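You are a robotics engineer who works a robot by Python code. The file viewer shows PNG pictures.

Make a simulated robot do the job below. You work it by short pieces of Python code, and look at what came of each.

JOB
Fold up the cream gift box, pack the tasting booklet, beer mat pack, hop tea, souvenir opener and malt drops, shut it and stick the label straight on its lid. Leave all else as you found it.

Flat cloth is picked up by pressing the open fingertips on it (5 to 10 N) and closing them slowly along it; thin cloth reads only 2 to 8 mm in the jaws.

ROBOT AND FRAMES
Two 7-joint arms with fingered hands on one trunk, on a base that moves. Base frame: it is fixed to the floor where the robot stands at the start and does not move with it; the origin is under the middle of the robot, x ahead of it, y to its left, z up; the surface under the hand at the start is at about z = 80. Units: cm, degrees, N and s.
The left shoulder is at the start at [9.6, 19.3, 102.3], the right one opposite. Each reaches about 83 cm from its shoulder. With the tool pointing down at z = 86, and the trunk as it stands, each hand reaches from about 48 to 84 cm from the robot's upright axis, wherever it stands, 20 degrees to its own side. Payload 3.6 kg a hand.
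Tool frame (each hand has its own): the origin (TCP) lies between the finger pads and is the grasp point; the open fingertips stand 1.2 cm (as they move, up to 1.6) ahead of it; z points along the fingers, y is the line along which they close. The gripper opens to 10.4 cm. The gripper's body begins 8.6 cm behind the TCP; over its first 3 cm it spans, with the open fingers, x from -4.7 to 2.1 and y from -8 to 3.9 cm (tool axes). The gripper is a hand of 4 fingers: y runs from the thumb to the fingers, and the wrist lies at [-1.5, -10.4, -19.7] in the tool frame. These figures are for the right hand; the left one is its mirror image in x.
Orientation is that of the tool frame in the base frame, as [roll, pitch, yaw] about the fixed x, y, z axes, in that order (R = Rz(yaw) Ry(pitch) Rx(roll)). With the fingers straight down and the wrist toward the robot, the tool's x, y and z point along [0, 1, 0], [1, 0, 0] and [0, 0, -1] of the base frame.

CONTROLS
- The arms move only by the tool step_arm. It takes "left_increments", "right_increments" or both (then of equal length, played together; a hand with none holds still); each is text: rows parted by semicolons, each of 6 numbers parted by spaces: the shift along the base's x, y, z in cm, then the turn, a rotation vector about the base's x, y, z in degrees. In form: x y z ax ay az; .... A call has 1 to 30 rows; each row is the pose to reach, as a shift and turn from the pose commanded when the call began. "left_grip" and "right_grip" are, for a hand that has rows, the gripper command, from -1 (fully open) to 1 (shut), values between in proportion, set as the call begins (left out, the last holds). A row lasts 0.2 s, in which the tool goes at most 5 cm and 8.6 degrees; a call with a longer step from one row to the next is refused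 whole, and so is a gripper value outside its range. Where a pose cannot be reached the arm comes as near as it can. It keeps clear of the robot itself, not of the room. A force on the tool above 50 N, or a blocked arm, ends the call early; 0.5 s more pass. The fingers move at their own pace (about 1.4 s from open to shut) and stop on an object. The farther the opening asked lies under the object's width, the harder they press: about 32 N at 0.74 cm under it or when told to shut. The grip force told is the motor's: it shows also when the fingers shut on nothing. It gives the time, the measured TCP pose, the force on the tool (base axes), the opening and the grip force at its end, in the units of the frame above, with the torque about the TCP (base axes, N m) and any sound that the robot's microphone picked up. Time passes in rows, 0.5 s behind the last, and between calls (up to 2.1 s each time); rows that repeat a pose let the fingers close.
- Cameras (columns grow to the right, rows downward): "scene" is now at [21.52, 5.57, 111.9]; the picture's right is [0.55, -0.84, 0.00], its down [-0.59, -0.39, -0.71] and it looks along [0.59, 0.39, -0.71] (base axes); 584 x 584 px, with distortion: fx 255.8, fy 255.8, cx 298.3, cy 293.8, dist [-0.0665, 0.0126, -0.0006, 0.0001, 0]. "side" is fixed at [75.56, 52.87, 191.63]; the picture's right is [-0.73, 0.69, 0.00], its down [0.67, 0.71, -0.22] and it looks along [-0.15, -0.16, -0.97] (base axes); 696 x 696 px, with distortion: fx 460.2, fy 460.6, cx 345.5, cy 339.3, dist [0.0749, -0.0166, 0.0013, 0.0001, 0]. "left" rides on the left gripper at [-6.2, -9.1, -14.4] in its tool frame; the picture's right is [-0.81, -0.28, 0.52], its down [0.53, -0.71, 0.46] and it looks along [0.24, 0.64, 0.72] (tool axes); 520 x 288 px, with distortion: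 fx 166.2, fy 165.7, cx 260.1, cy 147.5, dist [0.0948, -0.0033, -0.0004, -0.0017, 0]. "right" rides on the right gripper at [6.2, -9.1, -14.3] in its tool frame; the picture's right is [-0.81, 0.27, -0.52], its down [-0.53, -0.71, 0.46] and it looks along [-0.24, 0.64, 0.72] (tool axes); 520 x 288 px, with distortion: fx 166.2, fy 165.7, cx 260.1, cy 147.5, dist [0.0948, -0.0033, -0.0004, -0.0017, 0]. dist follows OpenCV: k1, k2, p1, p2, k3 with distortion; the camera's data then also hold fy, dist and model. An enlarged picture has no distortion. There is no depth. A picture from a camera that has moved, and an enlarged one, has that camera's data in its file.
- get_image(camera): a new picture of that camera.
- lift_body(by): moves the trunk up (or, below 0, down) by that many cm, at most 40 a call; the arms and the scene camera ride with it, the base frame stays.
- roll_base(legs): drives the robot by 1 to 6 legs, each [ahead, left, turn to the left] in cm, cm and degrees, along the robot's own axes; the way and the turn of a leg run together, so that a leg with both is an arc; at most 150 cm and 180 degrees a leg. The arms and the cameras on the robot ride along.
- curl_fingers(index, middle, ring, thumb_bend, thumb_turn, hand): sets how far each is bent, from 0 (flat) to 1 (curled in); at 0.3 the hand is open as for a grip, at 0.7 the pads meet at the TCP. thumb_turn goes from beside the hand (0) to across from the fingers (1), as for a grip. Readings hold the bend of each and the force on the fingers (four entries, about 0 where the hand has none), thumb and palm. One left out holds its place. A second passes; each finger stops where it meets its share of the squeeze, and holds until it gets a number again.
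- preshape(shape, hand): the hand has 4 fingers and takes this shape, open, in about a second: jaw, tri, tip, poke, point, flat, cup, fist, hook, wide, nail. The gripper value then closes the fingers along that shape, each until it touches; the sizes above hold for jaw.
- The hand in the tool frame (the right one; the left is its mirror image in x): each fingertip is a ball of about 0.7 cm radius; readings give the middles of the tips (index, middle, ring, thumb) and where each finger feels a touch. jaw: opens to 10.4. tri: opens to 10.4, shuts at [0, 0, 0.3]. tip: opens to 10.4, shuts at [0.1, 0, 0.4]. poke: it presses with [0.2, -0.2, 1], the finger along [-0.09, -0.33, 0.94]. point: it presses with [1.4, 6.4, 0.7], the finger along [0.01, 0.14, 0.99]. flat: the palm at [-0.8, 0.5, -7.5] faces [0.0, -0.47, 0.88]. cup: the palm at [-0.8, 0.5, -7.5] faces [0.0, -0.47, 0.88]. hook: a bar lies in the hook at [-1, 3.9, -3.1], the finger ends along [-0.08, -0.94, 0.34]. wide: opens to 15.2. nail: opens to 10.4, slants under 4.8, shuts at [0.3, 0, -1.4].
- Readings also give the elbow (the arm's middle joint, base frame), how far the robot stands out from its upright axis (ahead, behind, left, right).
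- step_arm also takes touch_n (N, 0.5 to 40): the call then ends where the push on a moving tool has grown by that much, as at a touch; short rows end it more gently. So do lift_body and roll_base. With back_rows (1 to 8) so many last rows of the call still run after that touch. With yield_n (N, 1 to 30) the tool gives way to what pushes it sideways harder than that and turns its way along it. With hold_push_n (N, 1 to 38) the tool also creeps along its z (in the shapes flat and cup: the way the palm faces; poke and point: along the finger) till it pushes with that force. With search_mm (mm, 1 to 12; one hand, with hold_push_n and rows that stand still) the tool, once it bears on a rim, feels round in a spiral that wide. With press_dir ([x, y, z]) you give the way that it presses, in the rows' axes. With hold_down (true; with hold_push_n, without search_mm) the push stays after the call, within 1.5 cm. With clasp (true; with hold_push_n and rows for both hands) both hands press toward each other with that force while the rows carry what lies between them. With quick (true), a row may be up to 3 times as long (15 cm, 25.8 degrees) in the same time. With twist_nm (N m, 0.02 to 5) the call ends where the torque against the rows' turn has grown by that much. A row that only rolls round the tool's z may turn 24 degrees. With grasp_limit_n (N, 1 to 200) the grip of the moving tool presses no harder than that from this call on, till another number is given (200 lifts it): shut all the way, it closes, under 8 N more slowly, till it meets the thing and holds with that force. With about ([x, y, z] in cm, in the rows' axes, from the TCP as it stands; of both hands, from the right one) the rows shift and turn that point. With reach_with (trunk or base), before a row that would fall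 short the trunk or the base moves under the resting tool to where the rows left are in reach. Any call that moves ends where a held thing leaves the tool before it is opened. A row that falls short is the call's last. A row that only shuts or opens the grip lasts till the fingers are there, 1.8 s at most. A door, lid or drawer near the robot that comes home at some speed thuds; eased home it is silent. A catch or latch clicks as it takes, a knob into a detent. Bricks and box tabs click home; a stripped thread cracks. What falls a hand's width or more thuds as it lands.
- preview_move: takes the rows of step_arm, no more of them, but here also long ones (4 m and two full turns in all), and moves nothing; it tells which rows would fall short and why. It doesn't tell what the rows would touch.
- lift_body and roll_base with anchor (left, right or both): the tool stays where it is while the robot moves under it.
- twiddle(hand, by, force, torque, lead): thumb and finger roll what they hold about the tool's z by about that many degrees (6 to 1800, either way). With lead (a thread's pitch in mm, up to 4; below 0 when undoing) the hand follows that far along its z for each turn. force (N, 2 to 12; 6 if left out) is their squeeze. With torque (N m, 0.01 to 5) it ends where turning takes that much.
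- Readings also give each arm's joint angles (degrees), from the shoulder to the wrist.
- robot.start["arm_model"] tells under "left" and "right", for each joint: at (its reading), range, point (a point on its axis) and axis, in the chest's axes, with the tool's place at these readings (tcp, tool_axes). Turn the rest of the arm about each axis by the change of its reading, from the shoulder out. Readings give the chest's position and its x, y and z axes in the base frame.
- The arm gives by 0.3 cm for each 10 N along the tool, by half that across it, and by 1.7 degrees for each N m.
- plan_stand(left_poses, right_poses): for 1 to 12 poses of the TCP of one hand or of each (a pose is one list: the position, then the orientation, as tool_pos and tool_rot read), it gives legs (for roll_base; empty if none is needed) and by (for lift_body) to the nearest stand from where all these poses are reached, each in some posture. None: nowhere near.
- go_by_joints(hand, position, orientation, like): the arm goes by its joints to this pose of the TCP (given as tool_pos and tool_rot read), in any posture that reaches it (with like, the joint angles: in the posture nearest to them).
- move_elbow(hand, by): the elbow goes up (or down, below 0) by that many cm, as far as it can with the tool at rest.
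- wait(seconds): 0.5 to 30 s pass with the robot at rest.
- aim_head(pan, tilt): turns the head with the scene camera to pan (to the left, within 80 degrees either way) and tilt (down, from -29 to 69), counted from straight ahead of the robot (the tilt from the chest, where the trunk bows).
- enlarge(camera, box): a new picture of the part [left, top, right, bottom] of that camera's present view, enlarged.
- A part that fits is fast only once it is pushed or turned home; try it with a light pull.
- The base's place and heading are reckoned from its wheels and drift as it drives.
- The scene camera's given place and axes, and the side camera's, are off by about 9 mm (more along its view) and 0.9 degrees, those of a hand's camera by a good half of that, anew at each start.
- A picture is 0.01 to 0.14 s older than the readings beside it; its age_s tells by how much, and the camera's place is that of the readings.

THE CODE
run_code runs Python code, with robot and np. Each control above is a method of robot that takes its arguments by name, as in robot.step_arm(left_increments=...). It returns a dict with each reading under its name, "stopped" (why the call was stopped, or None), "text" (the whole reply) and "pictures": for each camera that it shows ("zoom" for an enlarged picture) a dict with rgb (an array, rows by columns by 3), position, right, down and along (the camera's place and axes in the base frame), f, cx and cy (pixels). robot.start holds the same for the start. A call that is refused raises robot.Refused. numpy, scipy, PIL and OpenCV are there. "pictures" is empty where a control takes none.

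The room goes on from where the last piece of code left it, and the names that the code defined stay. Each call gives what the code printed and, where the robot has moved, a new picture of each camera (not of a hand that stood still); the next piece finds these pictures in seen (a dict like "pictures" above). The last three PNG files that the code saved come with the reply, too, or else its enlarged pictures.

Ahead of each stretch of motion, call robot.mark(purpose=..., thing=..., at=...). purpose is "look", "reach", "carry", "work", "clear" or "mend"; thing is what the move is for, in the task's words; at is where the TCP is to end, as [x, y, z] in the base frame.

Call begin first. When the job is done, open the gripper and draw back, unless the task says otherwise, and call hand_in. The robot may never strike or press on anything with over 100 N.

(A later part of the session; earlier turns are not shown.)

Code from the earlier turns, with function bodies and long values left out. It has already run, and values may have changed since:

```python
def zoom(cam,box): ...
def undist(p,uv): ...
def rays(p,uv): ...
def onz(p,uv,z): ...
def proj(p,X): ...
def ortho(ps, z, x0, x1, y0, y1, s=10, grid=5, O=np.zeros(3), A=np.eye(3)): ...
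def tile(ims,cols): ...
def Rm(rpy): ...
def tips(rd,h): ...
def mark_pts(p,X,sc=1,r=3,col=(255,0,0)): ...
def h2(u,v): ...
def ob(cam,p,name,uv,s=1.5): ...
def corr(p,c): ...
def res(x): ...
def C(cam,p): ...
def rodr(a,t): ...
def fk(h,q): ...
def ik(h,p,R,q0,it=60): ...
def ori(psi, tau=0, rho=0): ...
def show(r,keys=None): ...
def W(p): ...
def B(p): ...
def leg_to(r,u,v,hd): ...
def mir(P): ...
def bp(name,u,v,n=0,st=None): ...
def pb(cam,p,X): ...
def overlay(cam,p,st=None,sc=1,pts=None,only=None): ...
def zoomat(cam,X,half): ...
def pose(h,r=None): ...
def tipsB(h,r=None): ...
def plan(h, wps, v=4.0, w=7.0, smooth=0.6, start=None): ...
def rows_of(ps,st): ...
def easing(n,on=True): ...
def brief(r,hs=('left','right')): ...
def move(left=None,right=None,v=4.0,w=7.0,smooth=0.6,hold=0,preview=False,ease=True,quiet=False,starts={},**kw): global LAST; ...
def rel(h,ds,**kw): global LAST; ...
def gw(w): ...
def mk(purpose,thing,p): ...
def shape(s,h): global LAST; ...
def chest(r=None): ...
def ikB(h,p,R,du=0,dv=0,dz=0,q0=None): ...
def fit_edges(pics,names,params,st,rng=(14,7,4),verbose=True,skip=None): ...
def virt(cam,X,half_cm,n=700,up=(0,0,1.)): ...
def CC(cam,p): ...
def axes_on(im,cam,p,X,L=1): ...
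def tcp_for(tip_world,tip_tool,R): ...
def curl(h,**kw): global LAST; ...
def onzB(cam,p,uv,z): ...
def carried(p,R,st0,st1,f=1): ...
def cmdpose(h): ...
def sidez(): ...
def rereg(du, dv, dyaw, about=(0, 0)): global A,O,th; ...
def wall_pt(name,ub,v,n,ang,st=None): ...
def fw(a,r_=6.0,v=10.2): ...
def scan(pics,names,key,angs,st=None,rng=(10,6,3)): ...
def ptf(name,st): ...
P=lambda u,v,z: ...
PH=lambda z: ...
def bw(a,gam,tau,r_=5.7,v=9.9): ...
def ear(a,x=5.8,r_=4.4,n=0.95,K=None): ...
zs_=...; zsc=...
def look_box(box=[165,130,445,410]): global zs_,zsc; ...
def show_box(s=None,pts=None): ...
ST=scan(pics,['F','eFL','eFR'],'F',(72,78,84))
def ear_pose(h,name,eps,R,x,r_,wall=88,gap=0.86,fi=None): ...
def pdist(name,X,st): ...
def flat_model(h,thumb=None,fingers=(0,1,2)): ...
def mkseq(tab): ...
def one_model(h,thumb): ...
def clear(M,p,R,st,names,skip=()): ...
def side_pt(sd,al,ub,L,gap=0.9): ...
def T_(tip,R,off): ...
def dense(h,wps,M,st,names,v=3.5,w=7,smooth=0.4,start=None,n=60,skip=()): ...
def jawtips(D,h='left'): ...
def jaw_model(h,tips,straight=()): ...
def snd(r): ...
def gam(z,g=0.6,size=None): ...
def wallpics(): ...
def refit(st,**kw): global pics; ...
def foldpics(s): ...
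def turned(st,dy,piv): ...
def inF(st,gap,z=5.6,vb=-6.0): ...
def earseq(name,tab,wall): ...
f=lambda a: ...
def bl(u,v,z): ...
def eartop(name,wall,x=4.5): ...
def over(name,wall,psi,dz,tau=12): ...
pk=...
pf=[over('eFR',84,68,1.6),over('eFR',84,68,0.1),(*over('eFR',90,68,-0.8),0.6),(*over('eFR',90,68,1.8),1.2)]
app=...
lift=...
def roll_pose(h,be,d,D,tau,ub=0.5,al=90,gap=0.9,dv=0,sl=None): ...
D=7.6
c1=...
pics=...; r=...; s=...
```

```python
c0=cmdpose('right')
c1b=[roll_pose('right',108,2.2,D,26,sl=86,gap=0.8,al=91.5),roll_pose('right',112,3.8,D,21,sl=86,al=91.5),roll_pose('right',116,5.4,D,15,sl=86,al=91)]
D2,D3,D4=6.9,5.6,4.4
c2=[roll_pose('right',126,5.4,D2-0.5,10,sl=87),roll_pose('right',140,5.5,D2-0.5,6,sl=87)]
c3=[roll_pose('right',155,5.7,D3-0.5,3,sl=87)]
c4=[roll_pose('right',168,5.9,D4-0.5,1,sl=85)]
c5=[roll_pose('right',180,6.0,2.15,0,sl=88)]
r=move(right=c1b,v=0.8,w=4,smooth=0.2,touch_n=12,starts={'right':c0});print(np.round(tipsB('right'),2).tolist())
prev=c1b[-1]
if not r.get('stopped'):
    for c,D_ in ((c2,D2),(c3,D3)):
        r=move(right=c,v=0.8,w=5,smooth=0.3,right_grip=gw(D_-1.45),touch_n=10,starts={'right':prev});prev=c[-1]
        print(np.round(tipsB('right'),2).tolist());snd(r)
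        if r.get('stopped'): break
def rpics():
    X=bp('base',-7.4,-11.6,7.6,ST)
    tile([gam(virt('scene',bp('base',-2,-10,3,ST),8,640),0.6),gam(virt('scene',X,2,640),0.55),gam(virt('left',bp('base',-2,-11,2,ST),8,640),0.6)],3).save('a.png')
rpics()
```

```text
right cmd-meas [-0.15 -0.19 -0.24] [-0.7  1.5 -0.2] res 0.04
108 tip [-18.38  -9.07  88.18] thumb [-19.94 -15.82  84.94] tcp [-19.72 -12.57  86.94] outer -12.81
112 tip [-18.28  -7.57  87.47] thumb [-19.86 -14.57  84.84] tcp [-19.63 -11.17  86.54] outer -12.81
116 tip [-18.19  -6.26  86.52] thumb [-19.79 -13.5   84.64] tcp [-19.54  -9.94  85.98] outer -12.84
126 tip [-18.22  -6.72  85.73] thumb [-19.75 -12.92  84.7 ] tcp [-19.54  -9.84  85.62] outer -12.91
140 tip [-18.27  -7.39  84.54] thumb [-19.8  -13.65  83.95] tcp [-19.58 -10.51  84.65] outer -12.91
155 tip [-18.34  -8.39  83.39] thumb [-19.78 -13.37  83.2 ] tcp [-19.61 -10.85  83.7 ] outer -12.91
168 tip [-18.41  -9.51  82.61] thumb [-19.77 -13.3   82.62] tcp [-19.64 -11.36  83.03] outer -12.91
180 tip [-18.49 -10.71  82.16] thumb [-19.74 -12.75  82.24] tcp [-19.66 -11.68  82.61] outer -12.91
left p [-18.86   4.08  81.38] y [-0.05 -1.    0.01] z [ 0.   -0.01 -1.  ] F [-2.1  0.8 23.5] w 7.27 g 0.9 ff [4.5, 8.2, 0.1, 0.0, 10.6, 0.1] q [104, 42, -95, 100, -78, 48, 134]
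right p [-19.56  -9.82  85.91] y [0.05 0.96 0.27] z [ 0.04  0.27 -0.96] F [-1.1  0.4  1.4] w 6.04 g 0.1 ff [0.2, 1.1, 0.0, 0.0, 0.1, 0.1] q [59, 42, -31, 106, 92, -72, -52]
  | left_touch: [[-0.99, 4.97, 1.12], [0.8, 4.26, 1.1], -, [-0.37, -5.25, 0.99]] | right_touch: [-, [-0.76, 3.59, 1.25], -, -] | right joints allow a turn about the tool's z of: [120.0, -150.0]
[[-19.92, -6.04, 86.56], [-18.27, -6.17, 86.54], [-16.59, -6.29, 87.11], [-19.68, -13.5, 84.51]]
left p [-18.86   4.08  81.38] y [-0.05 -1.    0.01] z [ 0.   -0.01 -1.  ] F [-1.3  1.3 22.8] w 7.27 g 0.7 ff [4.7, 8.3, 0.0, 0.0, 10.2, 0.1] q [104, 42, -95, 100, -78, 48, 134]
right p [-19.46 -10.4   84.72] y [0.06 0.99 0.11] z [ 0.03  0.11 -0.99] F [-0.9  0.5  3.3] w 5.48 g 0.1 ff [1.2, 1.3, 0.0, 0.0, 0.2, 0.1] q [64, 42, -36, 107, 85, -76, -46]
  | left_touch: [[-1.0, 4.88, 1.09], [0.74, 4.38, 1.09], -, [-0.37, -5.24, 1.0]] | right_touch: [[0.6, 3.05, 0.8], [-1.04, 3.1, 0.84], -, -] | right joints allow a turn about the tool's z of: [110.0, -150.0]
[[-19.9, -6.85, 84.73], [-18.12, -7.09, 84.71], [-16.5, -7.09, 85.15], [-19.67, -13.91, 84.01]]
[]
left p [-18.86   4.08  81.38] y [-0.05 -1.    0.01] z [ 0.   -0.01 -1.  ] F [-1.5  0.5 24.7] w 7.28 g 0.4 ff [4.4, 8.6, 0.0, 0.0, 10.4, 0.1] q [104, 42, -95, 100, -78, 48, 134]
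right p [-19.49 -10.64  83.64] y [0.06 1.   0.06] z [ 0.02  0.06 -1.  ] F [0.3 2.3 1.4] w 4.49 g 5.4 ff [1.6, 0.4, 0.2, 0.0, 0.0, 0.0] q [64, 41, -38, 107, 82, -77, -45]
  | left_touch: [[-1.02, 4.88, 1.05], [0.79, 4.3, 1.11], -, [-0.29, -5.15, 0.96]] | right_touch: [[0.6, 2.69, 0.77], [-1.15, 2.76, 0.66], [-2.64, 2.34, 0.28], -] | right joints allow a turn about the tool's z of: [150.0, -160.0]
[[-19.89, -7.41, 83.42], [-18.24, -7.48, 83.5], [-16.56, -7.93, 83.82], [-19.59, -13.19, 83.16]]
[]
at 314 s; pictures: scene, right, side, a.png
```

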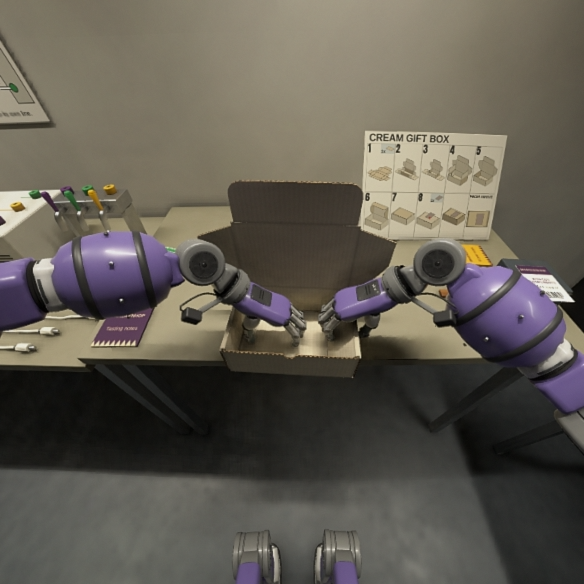

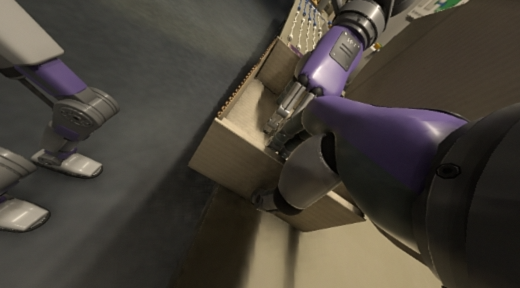

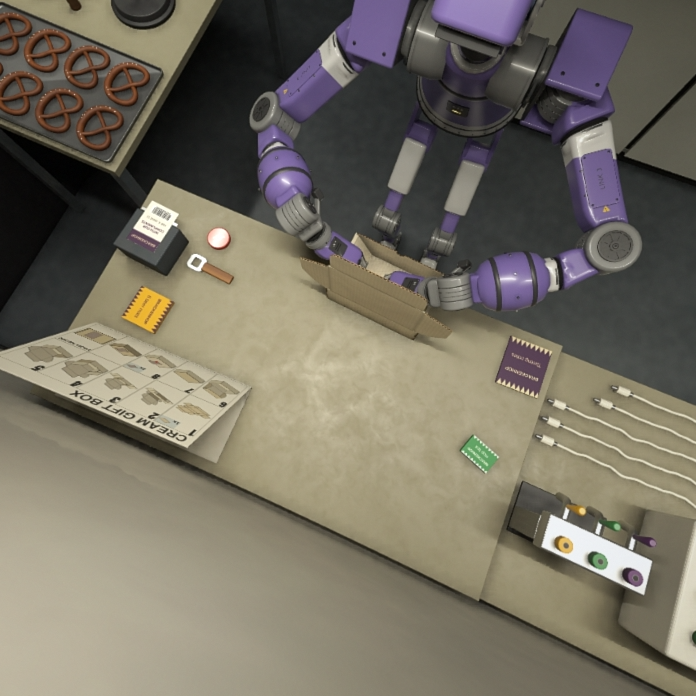

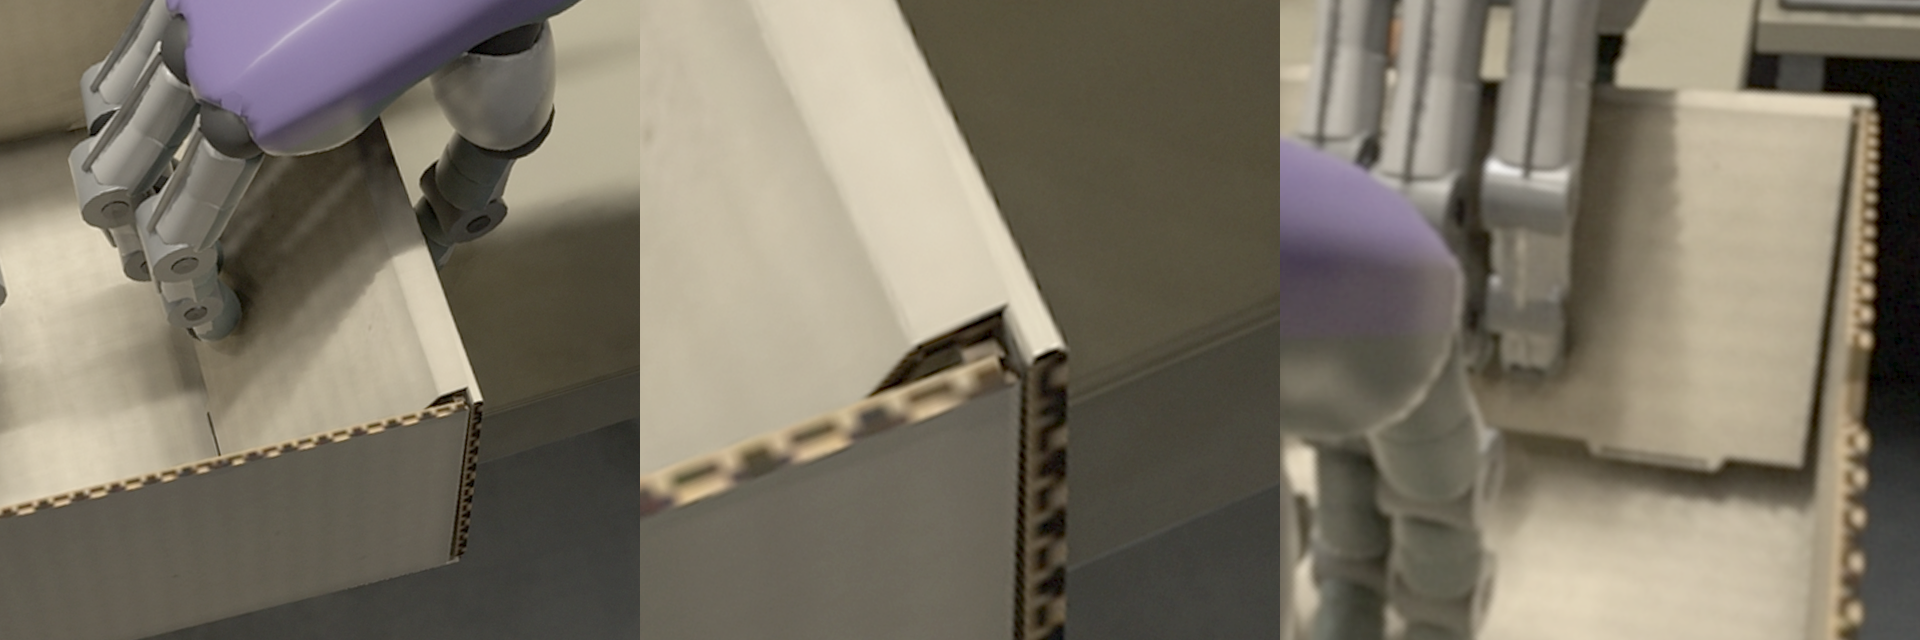

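```python
c0=cmdpose('right')
mk('work','right inner wall of the gift box',c5[-1][0])
a1=(c4[0][0]+[0,-0.1,0],c4[0][1]);a2=(c5[0][0]+[0,-0.1,0.1],c5[0][1])
r=move(right=[a1],v=0.5,right_grip=gw(2.9),starts={'right':c0});snd(r);print(np.round(tipsB('right'),2).tolist())
r=move(right=[a2],v=0.3,hold=3,right_grip=gw(0.3),grasp_limit_n=26,starts={'right':a1});snd(r);print(np.round(tipsB('right'),2).tolist())
rpics()
```

```text
right cmd-meas [-0.12 -0.29  0.07] [-0.7 -0.3  0.2] res 0.29
left p [-18.86   4.08  81.38] y [-0.05 -1.    0.01] z [ 0.   -0.01 -1.  ] F [-2.4  1.  24. ] w 7.28 g 0.5 ff [4.5, 8.4, 0.0, 0.1, 10.7, 0.1] q [104, 42, -95, 100, -78, 48, 134]
right p [-19.66 -11.25  83.  ] y [0.07 1.   0.03] z [ 0.    0.03 -1.  ] F [0.5 1.2 1.8] w 3.29 g 7.6 ff [1.5, 0.6, 0.2, 0.1, 0.6, 0.0] q [65, 41, -38, 106, 81, -78, -44]
  | left_touch: [[-0.97, 4.88, 1.12], [0.83, 4.33, 1.06], -, [-0.33, -5.12, 0.98]] | right_touch: [[0.55, 1.9, 0.59], [-1.09, 1.88, 0.55], -, [-0.04, -1.02, 0.18]] | right joints allow a turn about the tool's z of: [110.0, -150.0]
[]
[[-20.04, -8.68, 82.68], [-18.42, -8.78, 82.75], [-16.78, -9.06, 83.08], [-19.8, -12.99, 82.81]]
left p [-18.86   4.09  81.38] y [-0.05 -1.    0.01] z [ 0.   -0.01 -1.  ] F [-0.6  0.6 23.2] w 7.28 g 0.4 ff [4.3, 8.4, 0.0, 0.0, 10.8, 0.0] q [104, 42, -95, 100, -78, 48, 134]
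right p [-19.65 -11.42  82.89] y [0.07 1.   0.02] z [-0.    0.02 -1.  ] F [1.1 4.2 4.9] w 2.64 g 19.8 ff [10.5, 5.8, 1.9, 0.0, 13.0, 0.0] q [65, 42, -39, 106, 81, -78, -44]
  | left_mean force: [-1.3, -0.82, 23.28] | left_touch: [[-1.02, 4.89, 1.07], [0.82, 4.33, 1.08], -, [-0.3, -5.17, 1.01]] | right_mean force: [-1.7, 4.32, 4.74] | right_touch: [[0.64, 1.81, 0.42], [-1.07, 1.85, 0.57], [-2.8, 1.59, 0.06], [0.02, -0.92, 0.16]] | right joints allow a turn about the tool's z of: [150.0, -150.0]
[]
[[-20.1, -9.15, 82.54], [-18.42, -9.26, 82.49], [-16.73, -9.38, 82.99], [-19.69, -12.77, 82.63]]
at 316 s; pictures: scene, right, side, a.png
```

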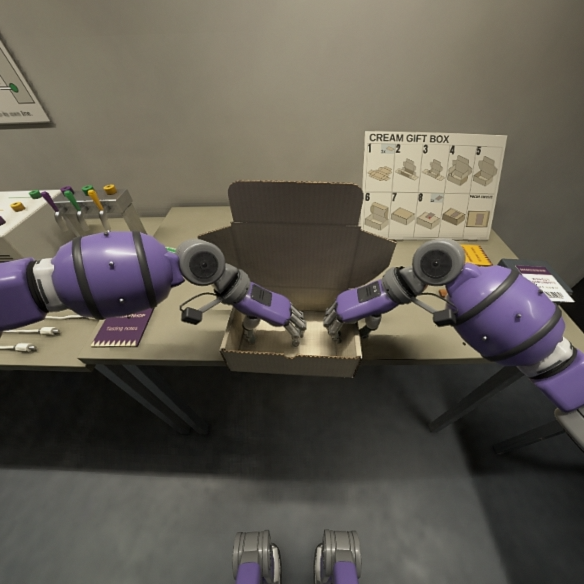

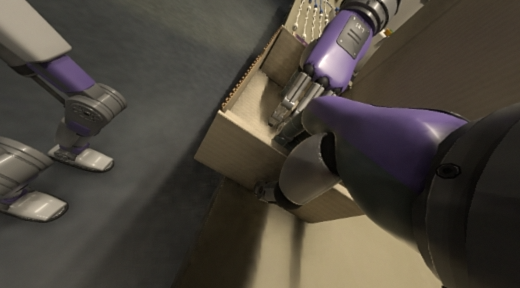

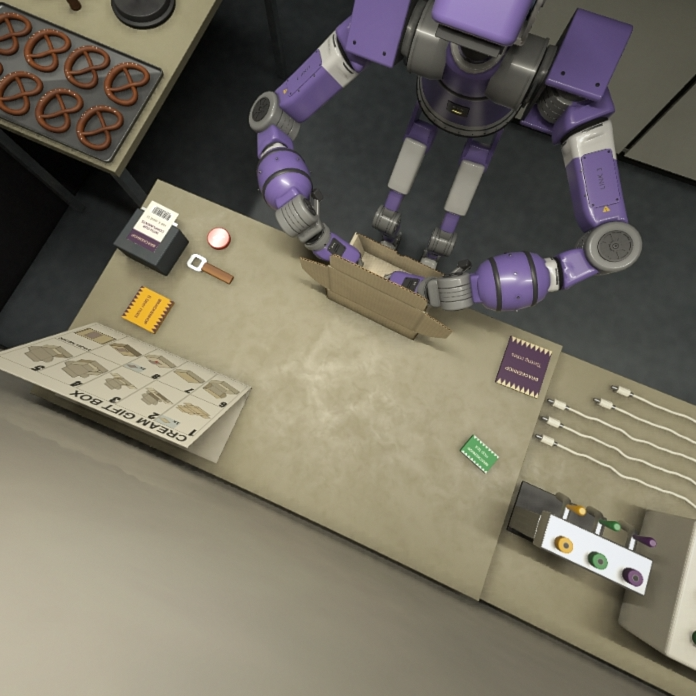

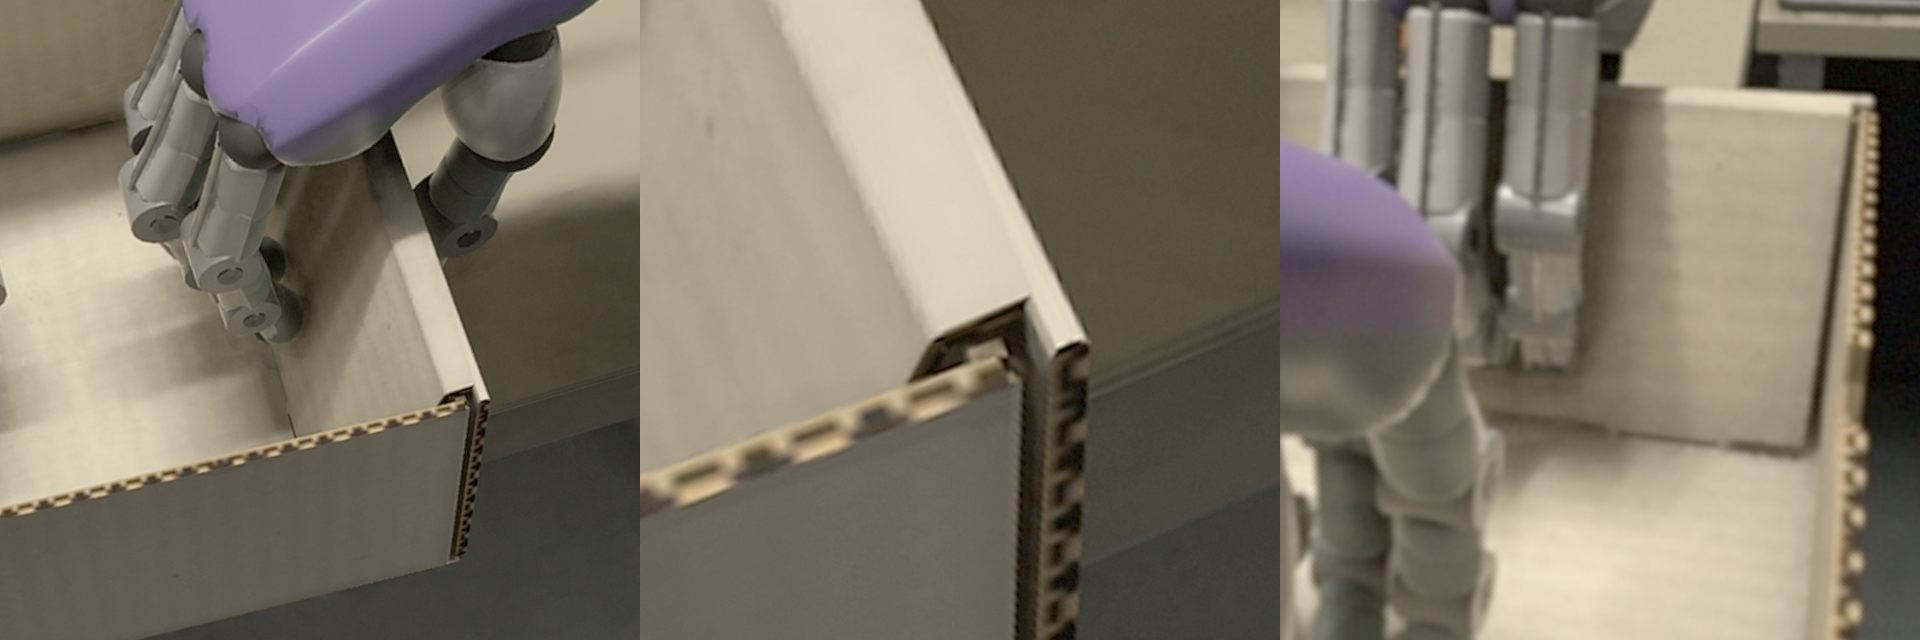

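```python
a3=(a2[0]+[0,-0.15,0.3],a2[1])
r=move(right=[a3],v=0.15,hold=3,right_grip=1,grasp_limit_n=34,starts={'right':a2});snd(r);print(np.round(tipsB('right'),2).tolist())
rpics()
```

```text
left p [-18.84   4.04  81.41] y [-0.05 -1.    0.01] z [ 0.   -0.01 -1.  ] F [-1.1  1.4 23.5] w 7.28 g 0.6 ff [5.5, 7.9, 0.1, 0.1, 10.1, 0.0] q [104, 42, -95, 100, -78, 48, 134]
right p [-19.72 -11.9   82.9 ] y [0.07 1.   0.01] z [-0.01  0.01 -1.  ] F [-0.1 -3.8  0.1] w 1.29 g 31.5 ff [12.3, 6.3, 1.4, 0.0, 23.8, 0.0] q [65, 42, -38, 106, 82, -79, -44]
  | left_mean force: [-2.26, 0.55, 23.7] | left_touch: [[-1.01, 4.89, 1.11], [0.92, 4.17, 1.09], -, [-0.36, -5.17, 1.03]] | right_mean force: [1.04, -1.37, 0.06] | right_touch: [[0.49, 0.82, 0.21], [-1.1, 0.8, 0.27], [-2.66, 0.78, -0.08], [-0.03, -0.17, 0.11]] | right joints allow a turn about the tool's z of: [110.0, -150.0] | heard: click, click
['heard: click, click']
[[-20.12, -10.64, 82.63], [-18.56, -10.62, 82.78], [-16.94, -10.79, 83.1], [-19.75, -12.51, 82.9]]
at 318 s; pictures: scene, right, side, a.png
```

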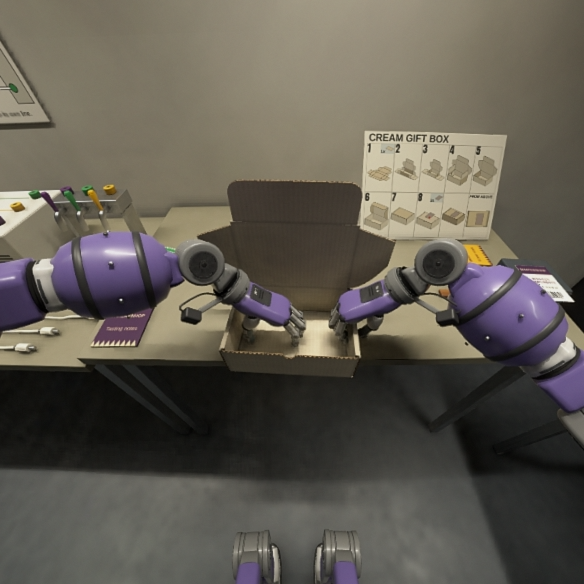

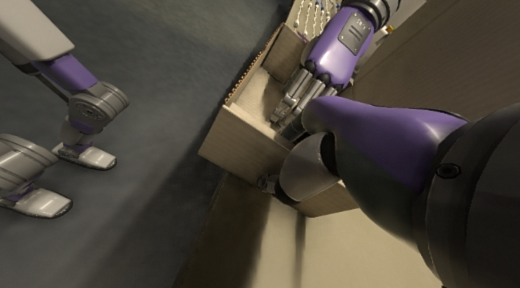

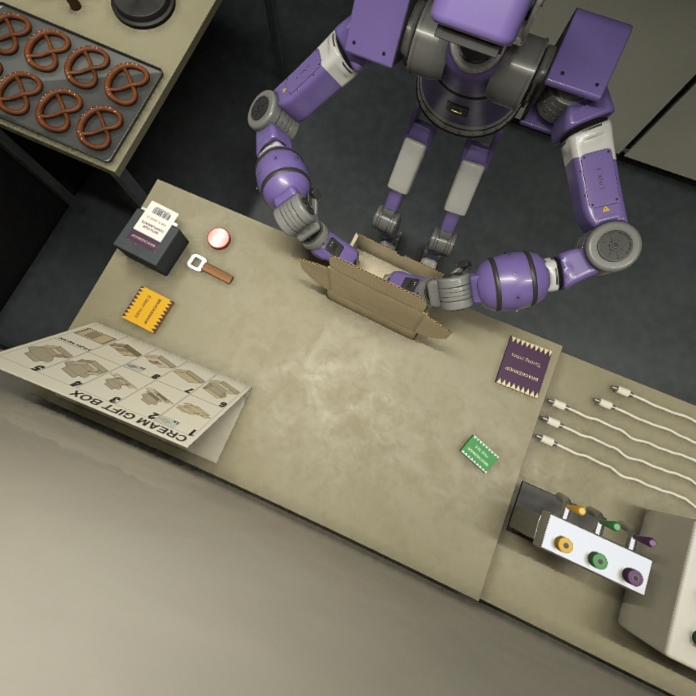

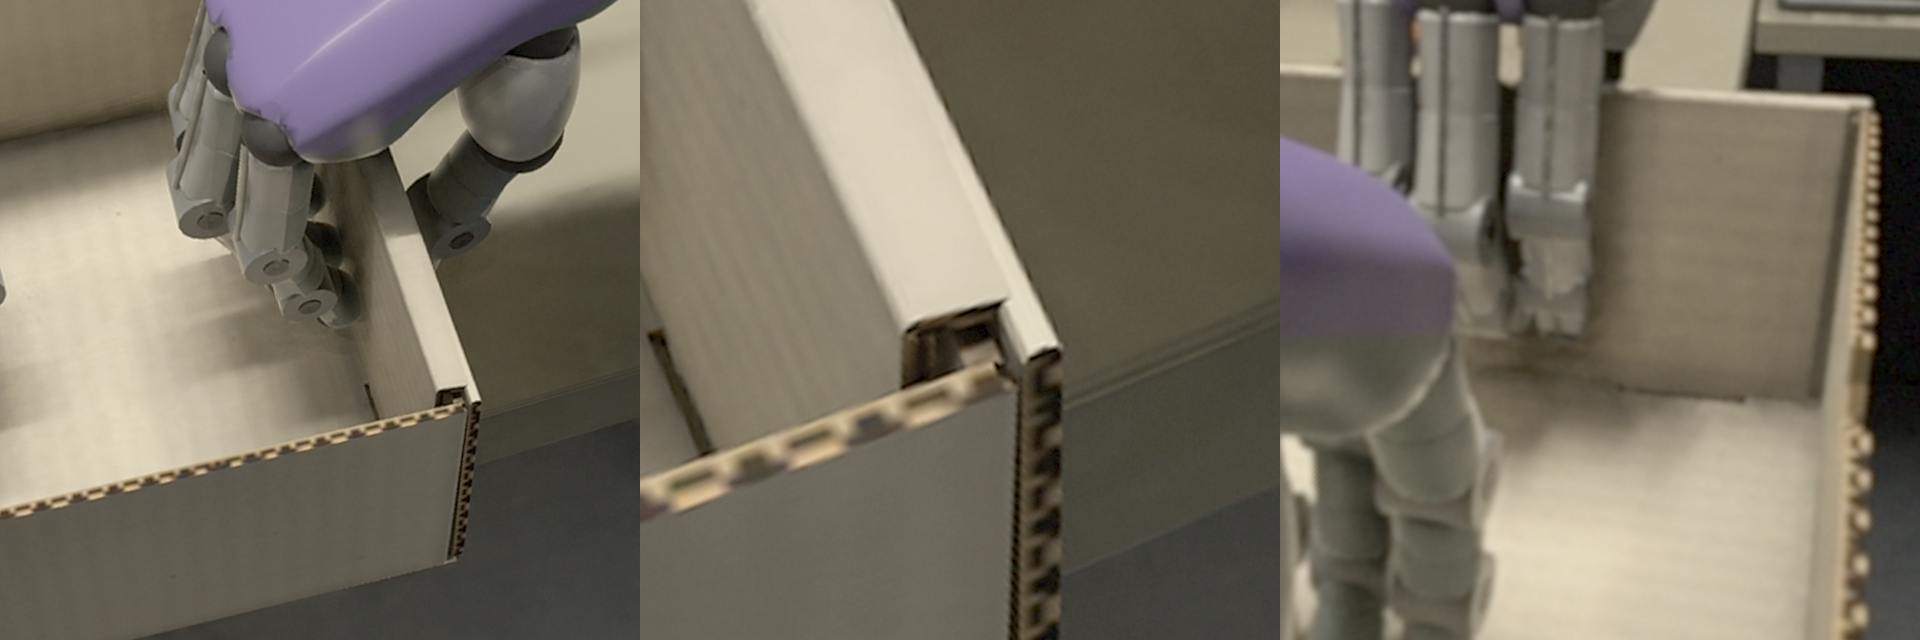

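```python
ims=[]
for cam,X,hw in (('scene',bp('base',-3.2,11.3,0.3,ST),1.5),('scene',bp('base',3.5,11.3,0.3,ST),2.2),('right',bp('base',-4,11.3,0.5,ST),3),('scene',bp('base',-3.2,-11.3,0.3,ST),1.5),('left',bp('base',-4,-11.3,0.5,ST),3),('scene',bp('base',-7.6,11.8,7.6,ST),1.6)):
    ims.append(gam(virt(cam,X,hw,620),0.5))
tile(ims,3).save('a.png')
```

```text
at 318 s; pictures: a.png
```

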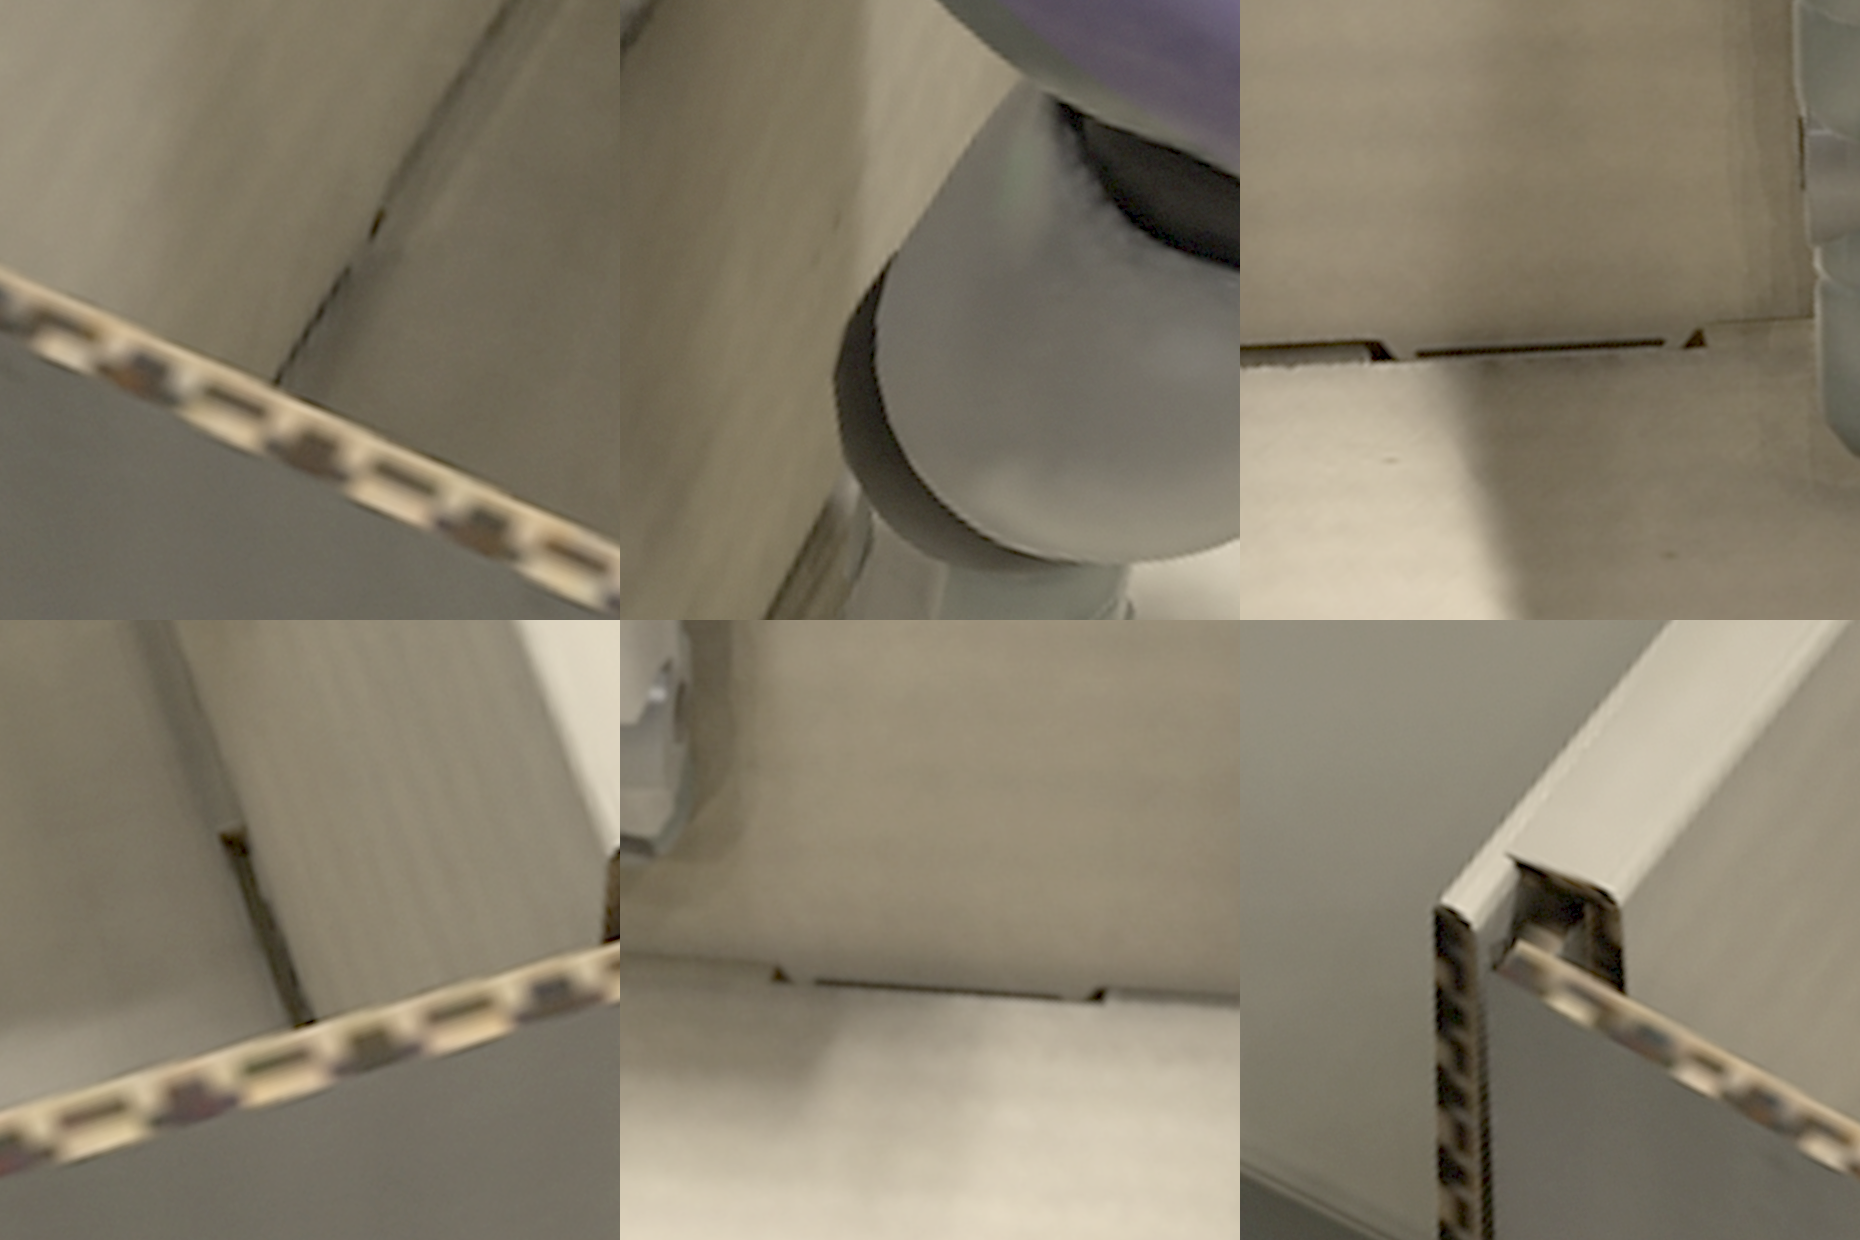

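```python
ST.update(oR=90,sR=85,iR=95,eKR=90,eFR=90)
def go(h,wps,start=None,**kw):
    r=move(**{h:wps},starts=({h:start} if start is not None else {}),**kw)
    if r.get('stopped') and 'held thing left' in r['stopped']:
        p=pose(h)[0];k=int(np.argmin([np.linalg.norm(w[0]-p) for w in wps]));k=min(k+ (1 if np.linalg.norm(wps[k][0]-p)<1 else 0),len(wps)-1)
        kw.pop(h+'_grip',None);r=move(**{h:wps[k:]},**kw)
    return r
c0=cmdpose('left');pl,Rl=pose('left')
wl=bp('base',-0.6,11.78,0,ST);wl[2]=83.0;Rl2=ori(-90+ST['yaw'],0)
Lw=[(pl+[0,0,0.8],Rl),(pl+[0,0.3,8.6],Rl2),(wl+[0,-0.3,7.2],Rl2),(wl,Rl2)]
mk('reach','left wall of the gift box',wl)
r=move(left=Lw[:1],starts={'left':c0},v=1.5)
r=go('left',Lw[1:],v=3.0,smooth=0.3,left_grip=gw(4.5))
r=robot.step_arm(left_increments='0 0 0 0 0 0;0 0 0 0 0 0',right_increments='0 0 0 0 0 0;0 0 0 0 0 0',left_grip=1,grasp_limit_n=8);LAST=r;brief(r);snd(r)
s=refit(ST);show_box(s);print(np.round(tipsB('left'),2).tolist())
```

```text
left cmd-meas [-0.14  0.2  -1.21] [ 0.6 -0.6  0.1] res 0.06
STOPPED: stopped in row 2 (left hand): the held thing left the tool; the commanded pose is now the measured one
left p [-18.91   4.11  82.12] y [-0.05 -1.    0.01] z [-0.01 -0.01 -1.  ] F [-0.  -0.8  0.6] w 7.4 g 0.1 ff [0.0, 0.0, 0.0, 0.0, 0.0, 0.0] q [105, 42, -94, 100, -77, 49, 135]
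right p [-19.54 -11.83  83.  ] y [0.07 1.   0.02] z [-0.    0.02 -1.  ] F [-0.1  0.  -0.2] w 1.16 g 31.4 ff [16.0, 6.5, 2.3, 0.0, 24.7, 0.0] q [65, 42, -38, 106, 82, -79, -44]
  | right_touch: [[0.64, 0.77, 0.29], [-1.12, 0.69, 0.23], [-2.7, 0.63, -0.11], [0.0, -0.13, 0.15]] | left joints allow a turn about the tool's z of: [330.0, -20.0] | stopped in row 2 (left hand): the held thing left the tool; the commanded pose is now the measured one
left p [-17.98  11.6   82.9 ] y [-0.07 -1.    0.  ] z [ 0. -0. -1.] F [-0.9  0.2 -0.2] w 4.4 g 0.0 ff [0.0, 0.0, 0.0, 0.0, 0.0, 0.0] q [104, 51, -92, 99, -70, 54, 122]
right p [-19.56 -11.84  82.95] y [0.07 1.   0.02] z [-0.01  0.02 -1.  ] F [ 1.2  0.7 -0.3] w 1.15 g 32.2 ff [14.0, 7.0, 4.2, 0.0, 25.0, 0.1] q [65, 42, -38, 106, 82, -79, -44]
  | right_touch: [[0.7, 0.77, 0.31], [-1.05, 0.71, 0.22], [-2.65, 0.6, -0.09], [0.0, -0.2, 0.1]] | left joints allow a turn about the tool's z of: [310.0, -30.0]
left p [-18.08  11.57  82.9 ] y [-0.07 -1.    0.  ] z [ 0. -0. -1.] F [-0.2 -1.1  0.5] w 0.37 g 8.1 ff [2.4, 4.2, 2.3, 0.1, 7.9, 0.1] q [104, 51, -92, 99, -70, 54, 122]
right p [-19.7  -11.7   82.95] y [0.07 1.   0.01] z [-0.    0.01 -1.  ] F [ 0.9  0.7 -0.2] w 1.06 g 8.6 ff [2.9, 2.5, 0.0, 0.1, 4.5, 0.0] q [65, 42, -38, 106, 81, -79, -44]
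  | left_mean force: [-0.12, -0.5, 0.28] | left_touch: [[-0.75, 0.04, 0.44], [1.1, 0.04, 0.53], [2.86, 0.2, 0.06], [-0.08, -0.91, 0.33]] | right_mean force: [-0.12, 0.42, 0.54] | right_touch: [[0.57, 0.86, 0.42], [-1.13, 0.71, 0.26], -, [-0.11, -0.21, 0.16]] | left joints allow a turn about the tool's z of: [310.0, -30.0] | right joints allow a turn about the tool's z of: [110.0, -150.0] | heard: click, click
['heard: click, click']
{'u': -16.65, 'v': -0.15, 'yaw': -7.4, 'K': 92.61, 'lid': -2.46, 'F': 82.85} n 253 inl 211
[[-18.65, 11.18, 82.43], [-17.0, 10.84, 82.41], [-15.38, 10.68, 82.79], [-18.02, 13.02, 82.58]]
at 324 s; pictures: scene, left, side, a.png
```

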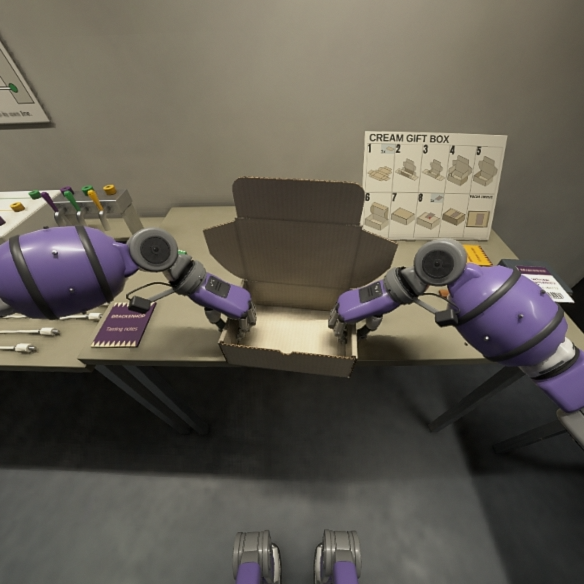

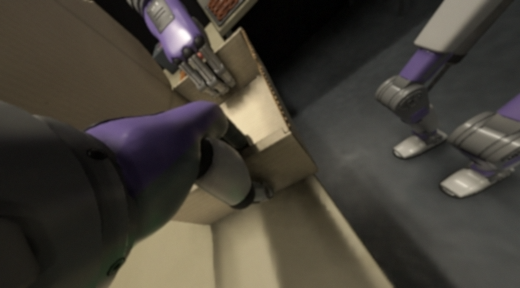

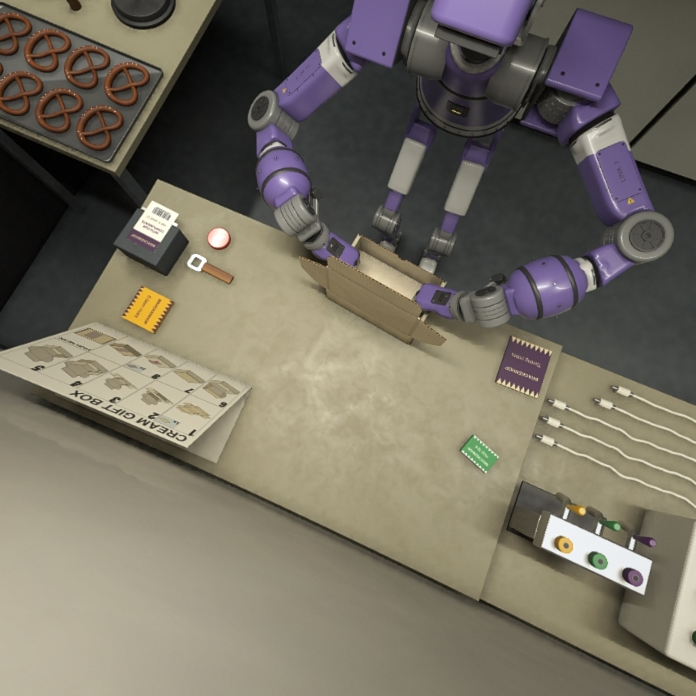

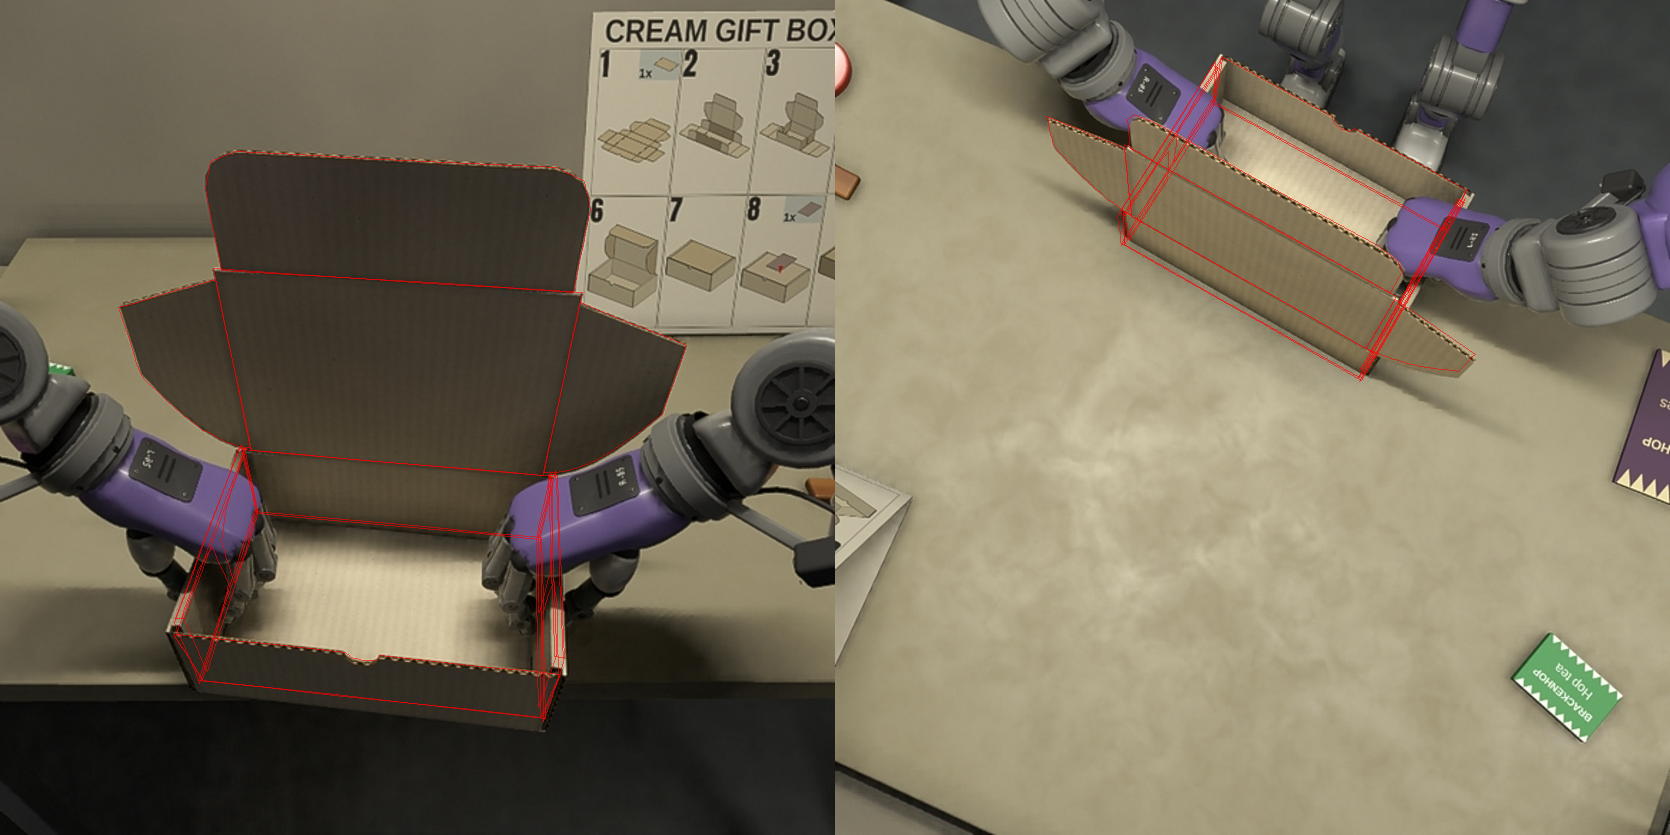

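```python
def refit2(st,params=('u','v','yaw','lid','dL','dR'),names=('lid','tuck','dL','dR','F'),rng=(10,6,4,3),box=[165,130,445,410],**kw):
    global pics
    pics=look_box(box)
    return fit_edges(pics,list(names),list(params),dict(st,**kw),rng=rng)
s=refit2(ST,u=-17.3,v=-0.15,yaw=-7.4,K=87,F=88.7,lid=3.5)
s=refit2(s,params=('u','v','yaw','lid','dL','dR','K'),rng=(4,3))
ims=[overlay('scene',zsc,s,sc=1.06),overlay('side',zs_,s,sc=0.89)]
for cam,X,hw in (('right',bp('base',-4,11.3,0.5,s),3),('left',bp('base',-4,-11.3,0.5,s),3),('scene',bp('base',-7.6,11.8,7.6,s),1.6),('scene',bp('base',-7.6,-11.8,7.6,s),1.6)):
    ims.append(gam(virt(cam,X,hw,620),0.5))
tile(ims,3).save('a.png')
```

```text
{'u': -17.42, 'v': 0.06, 'yaw': -7.71, 'lid': 3.04, 'dL': -0.17, 'dR': -0.73} n 237 inl 197
{'u': -17.44, 'v': 0.08, 'yaw': -7.72, 'lid': 5.84, 'dL': 1.1, 'dR': 0.96, 'K': 84.9} n 240 inl 193
at 324 s; pictures: a.png
```

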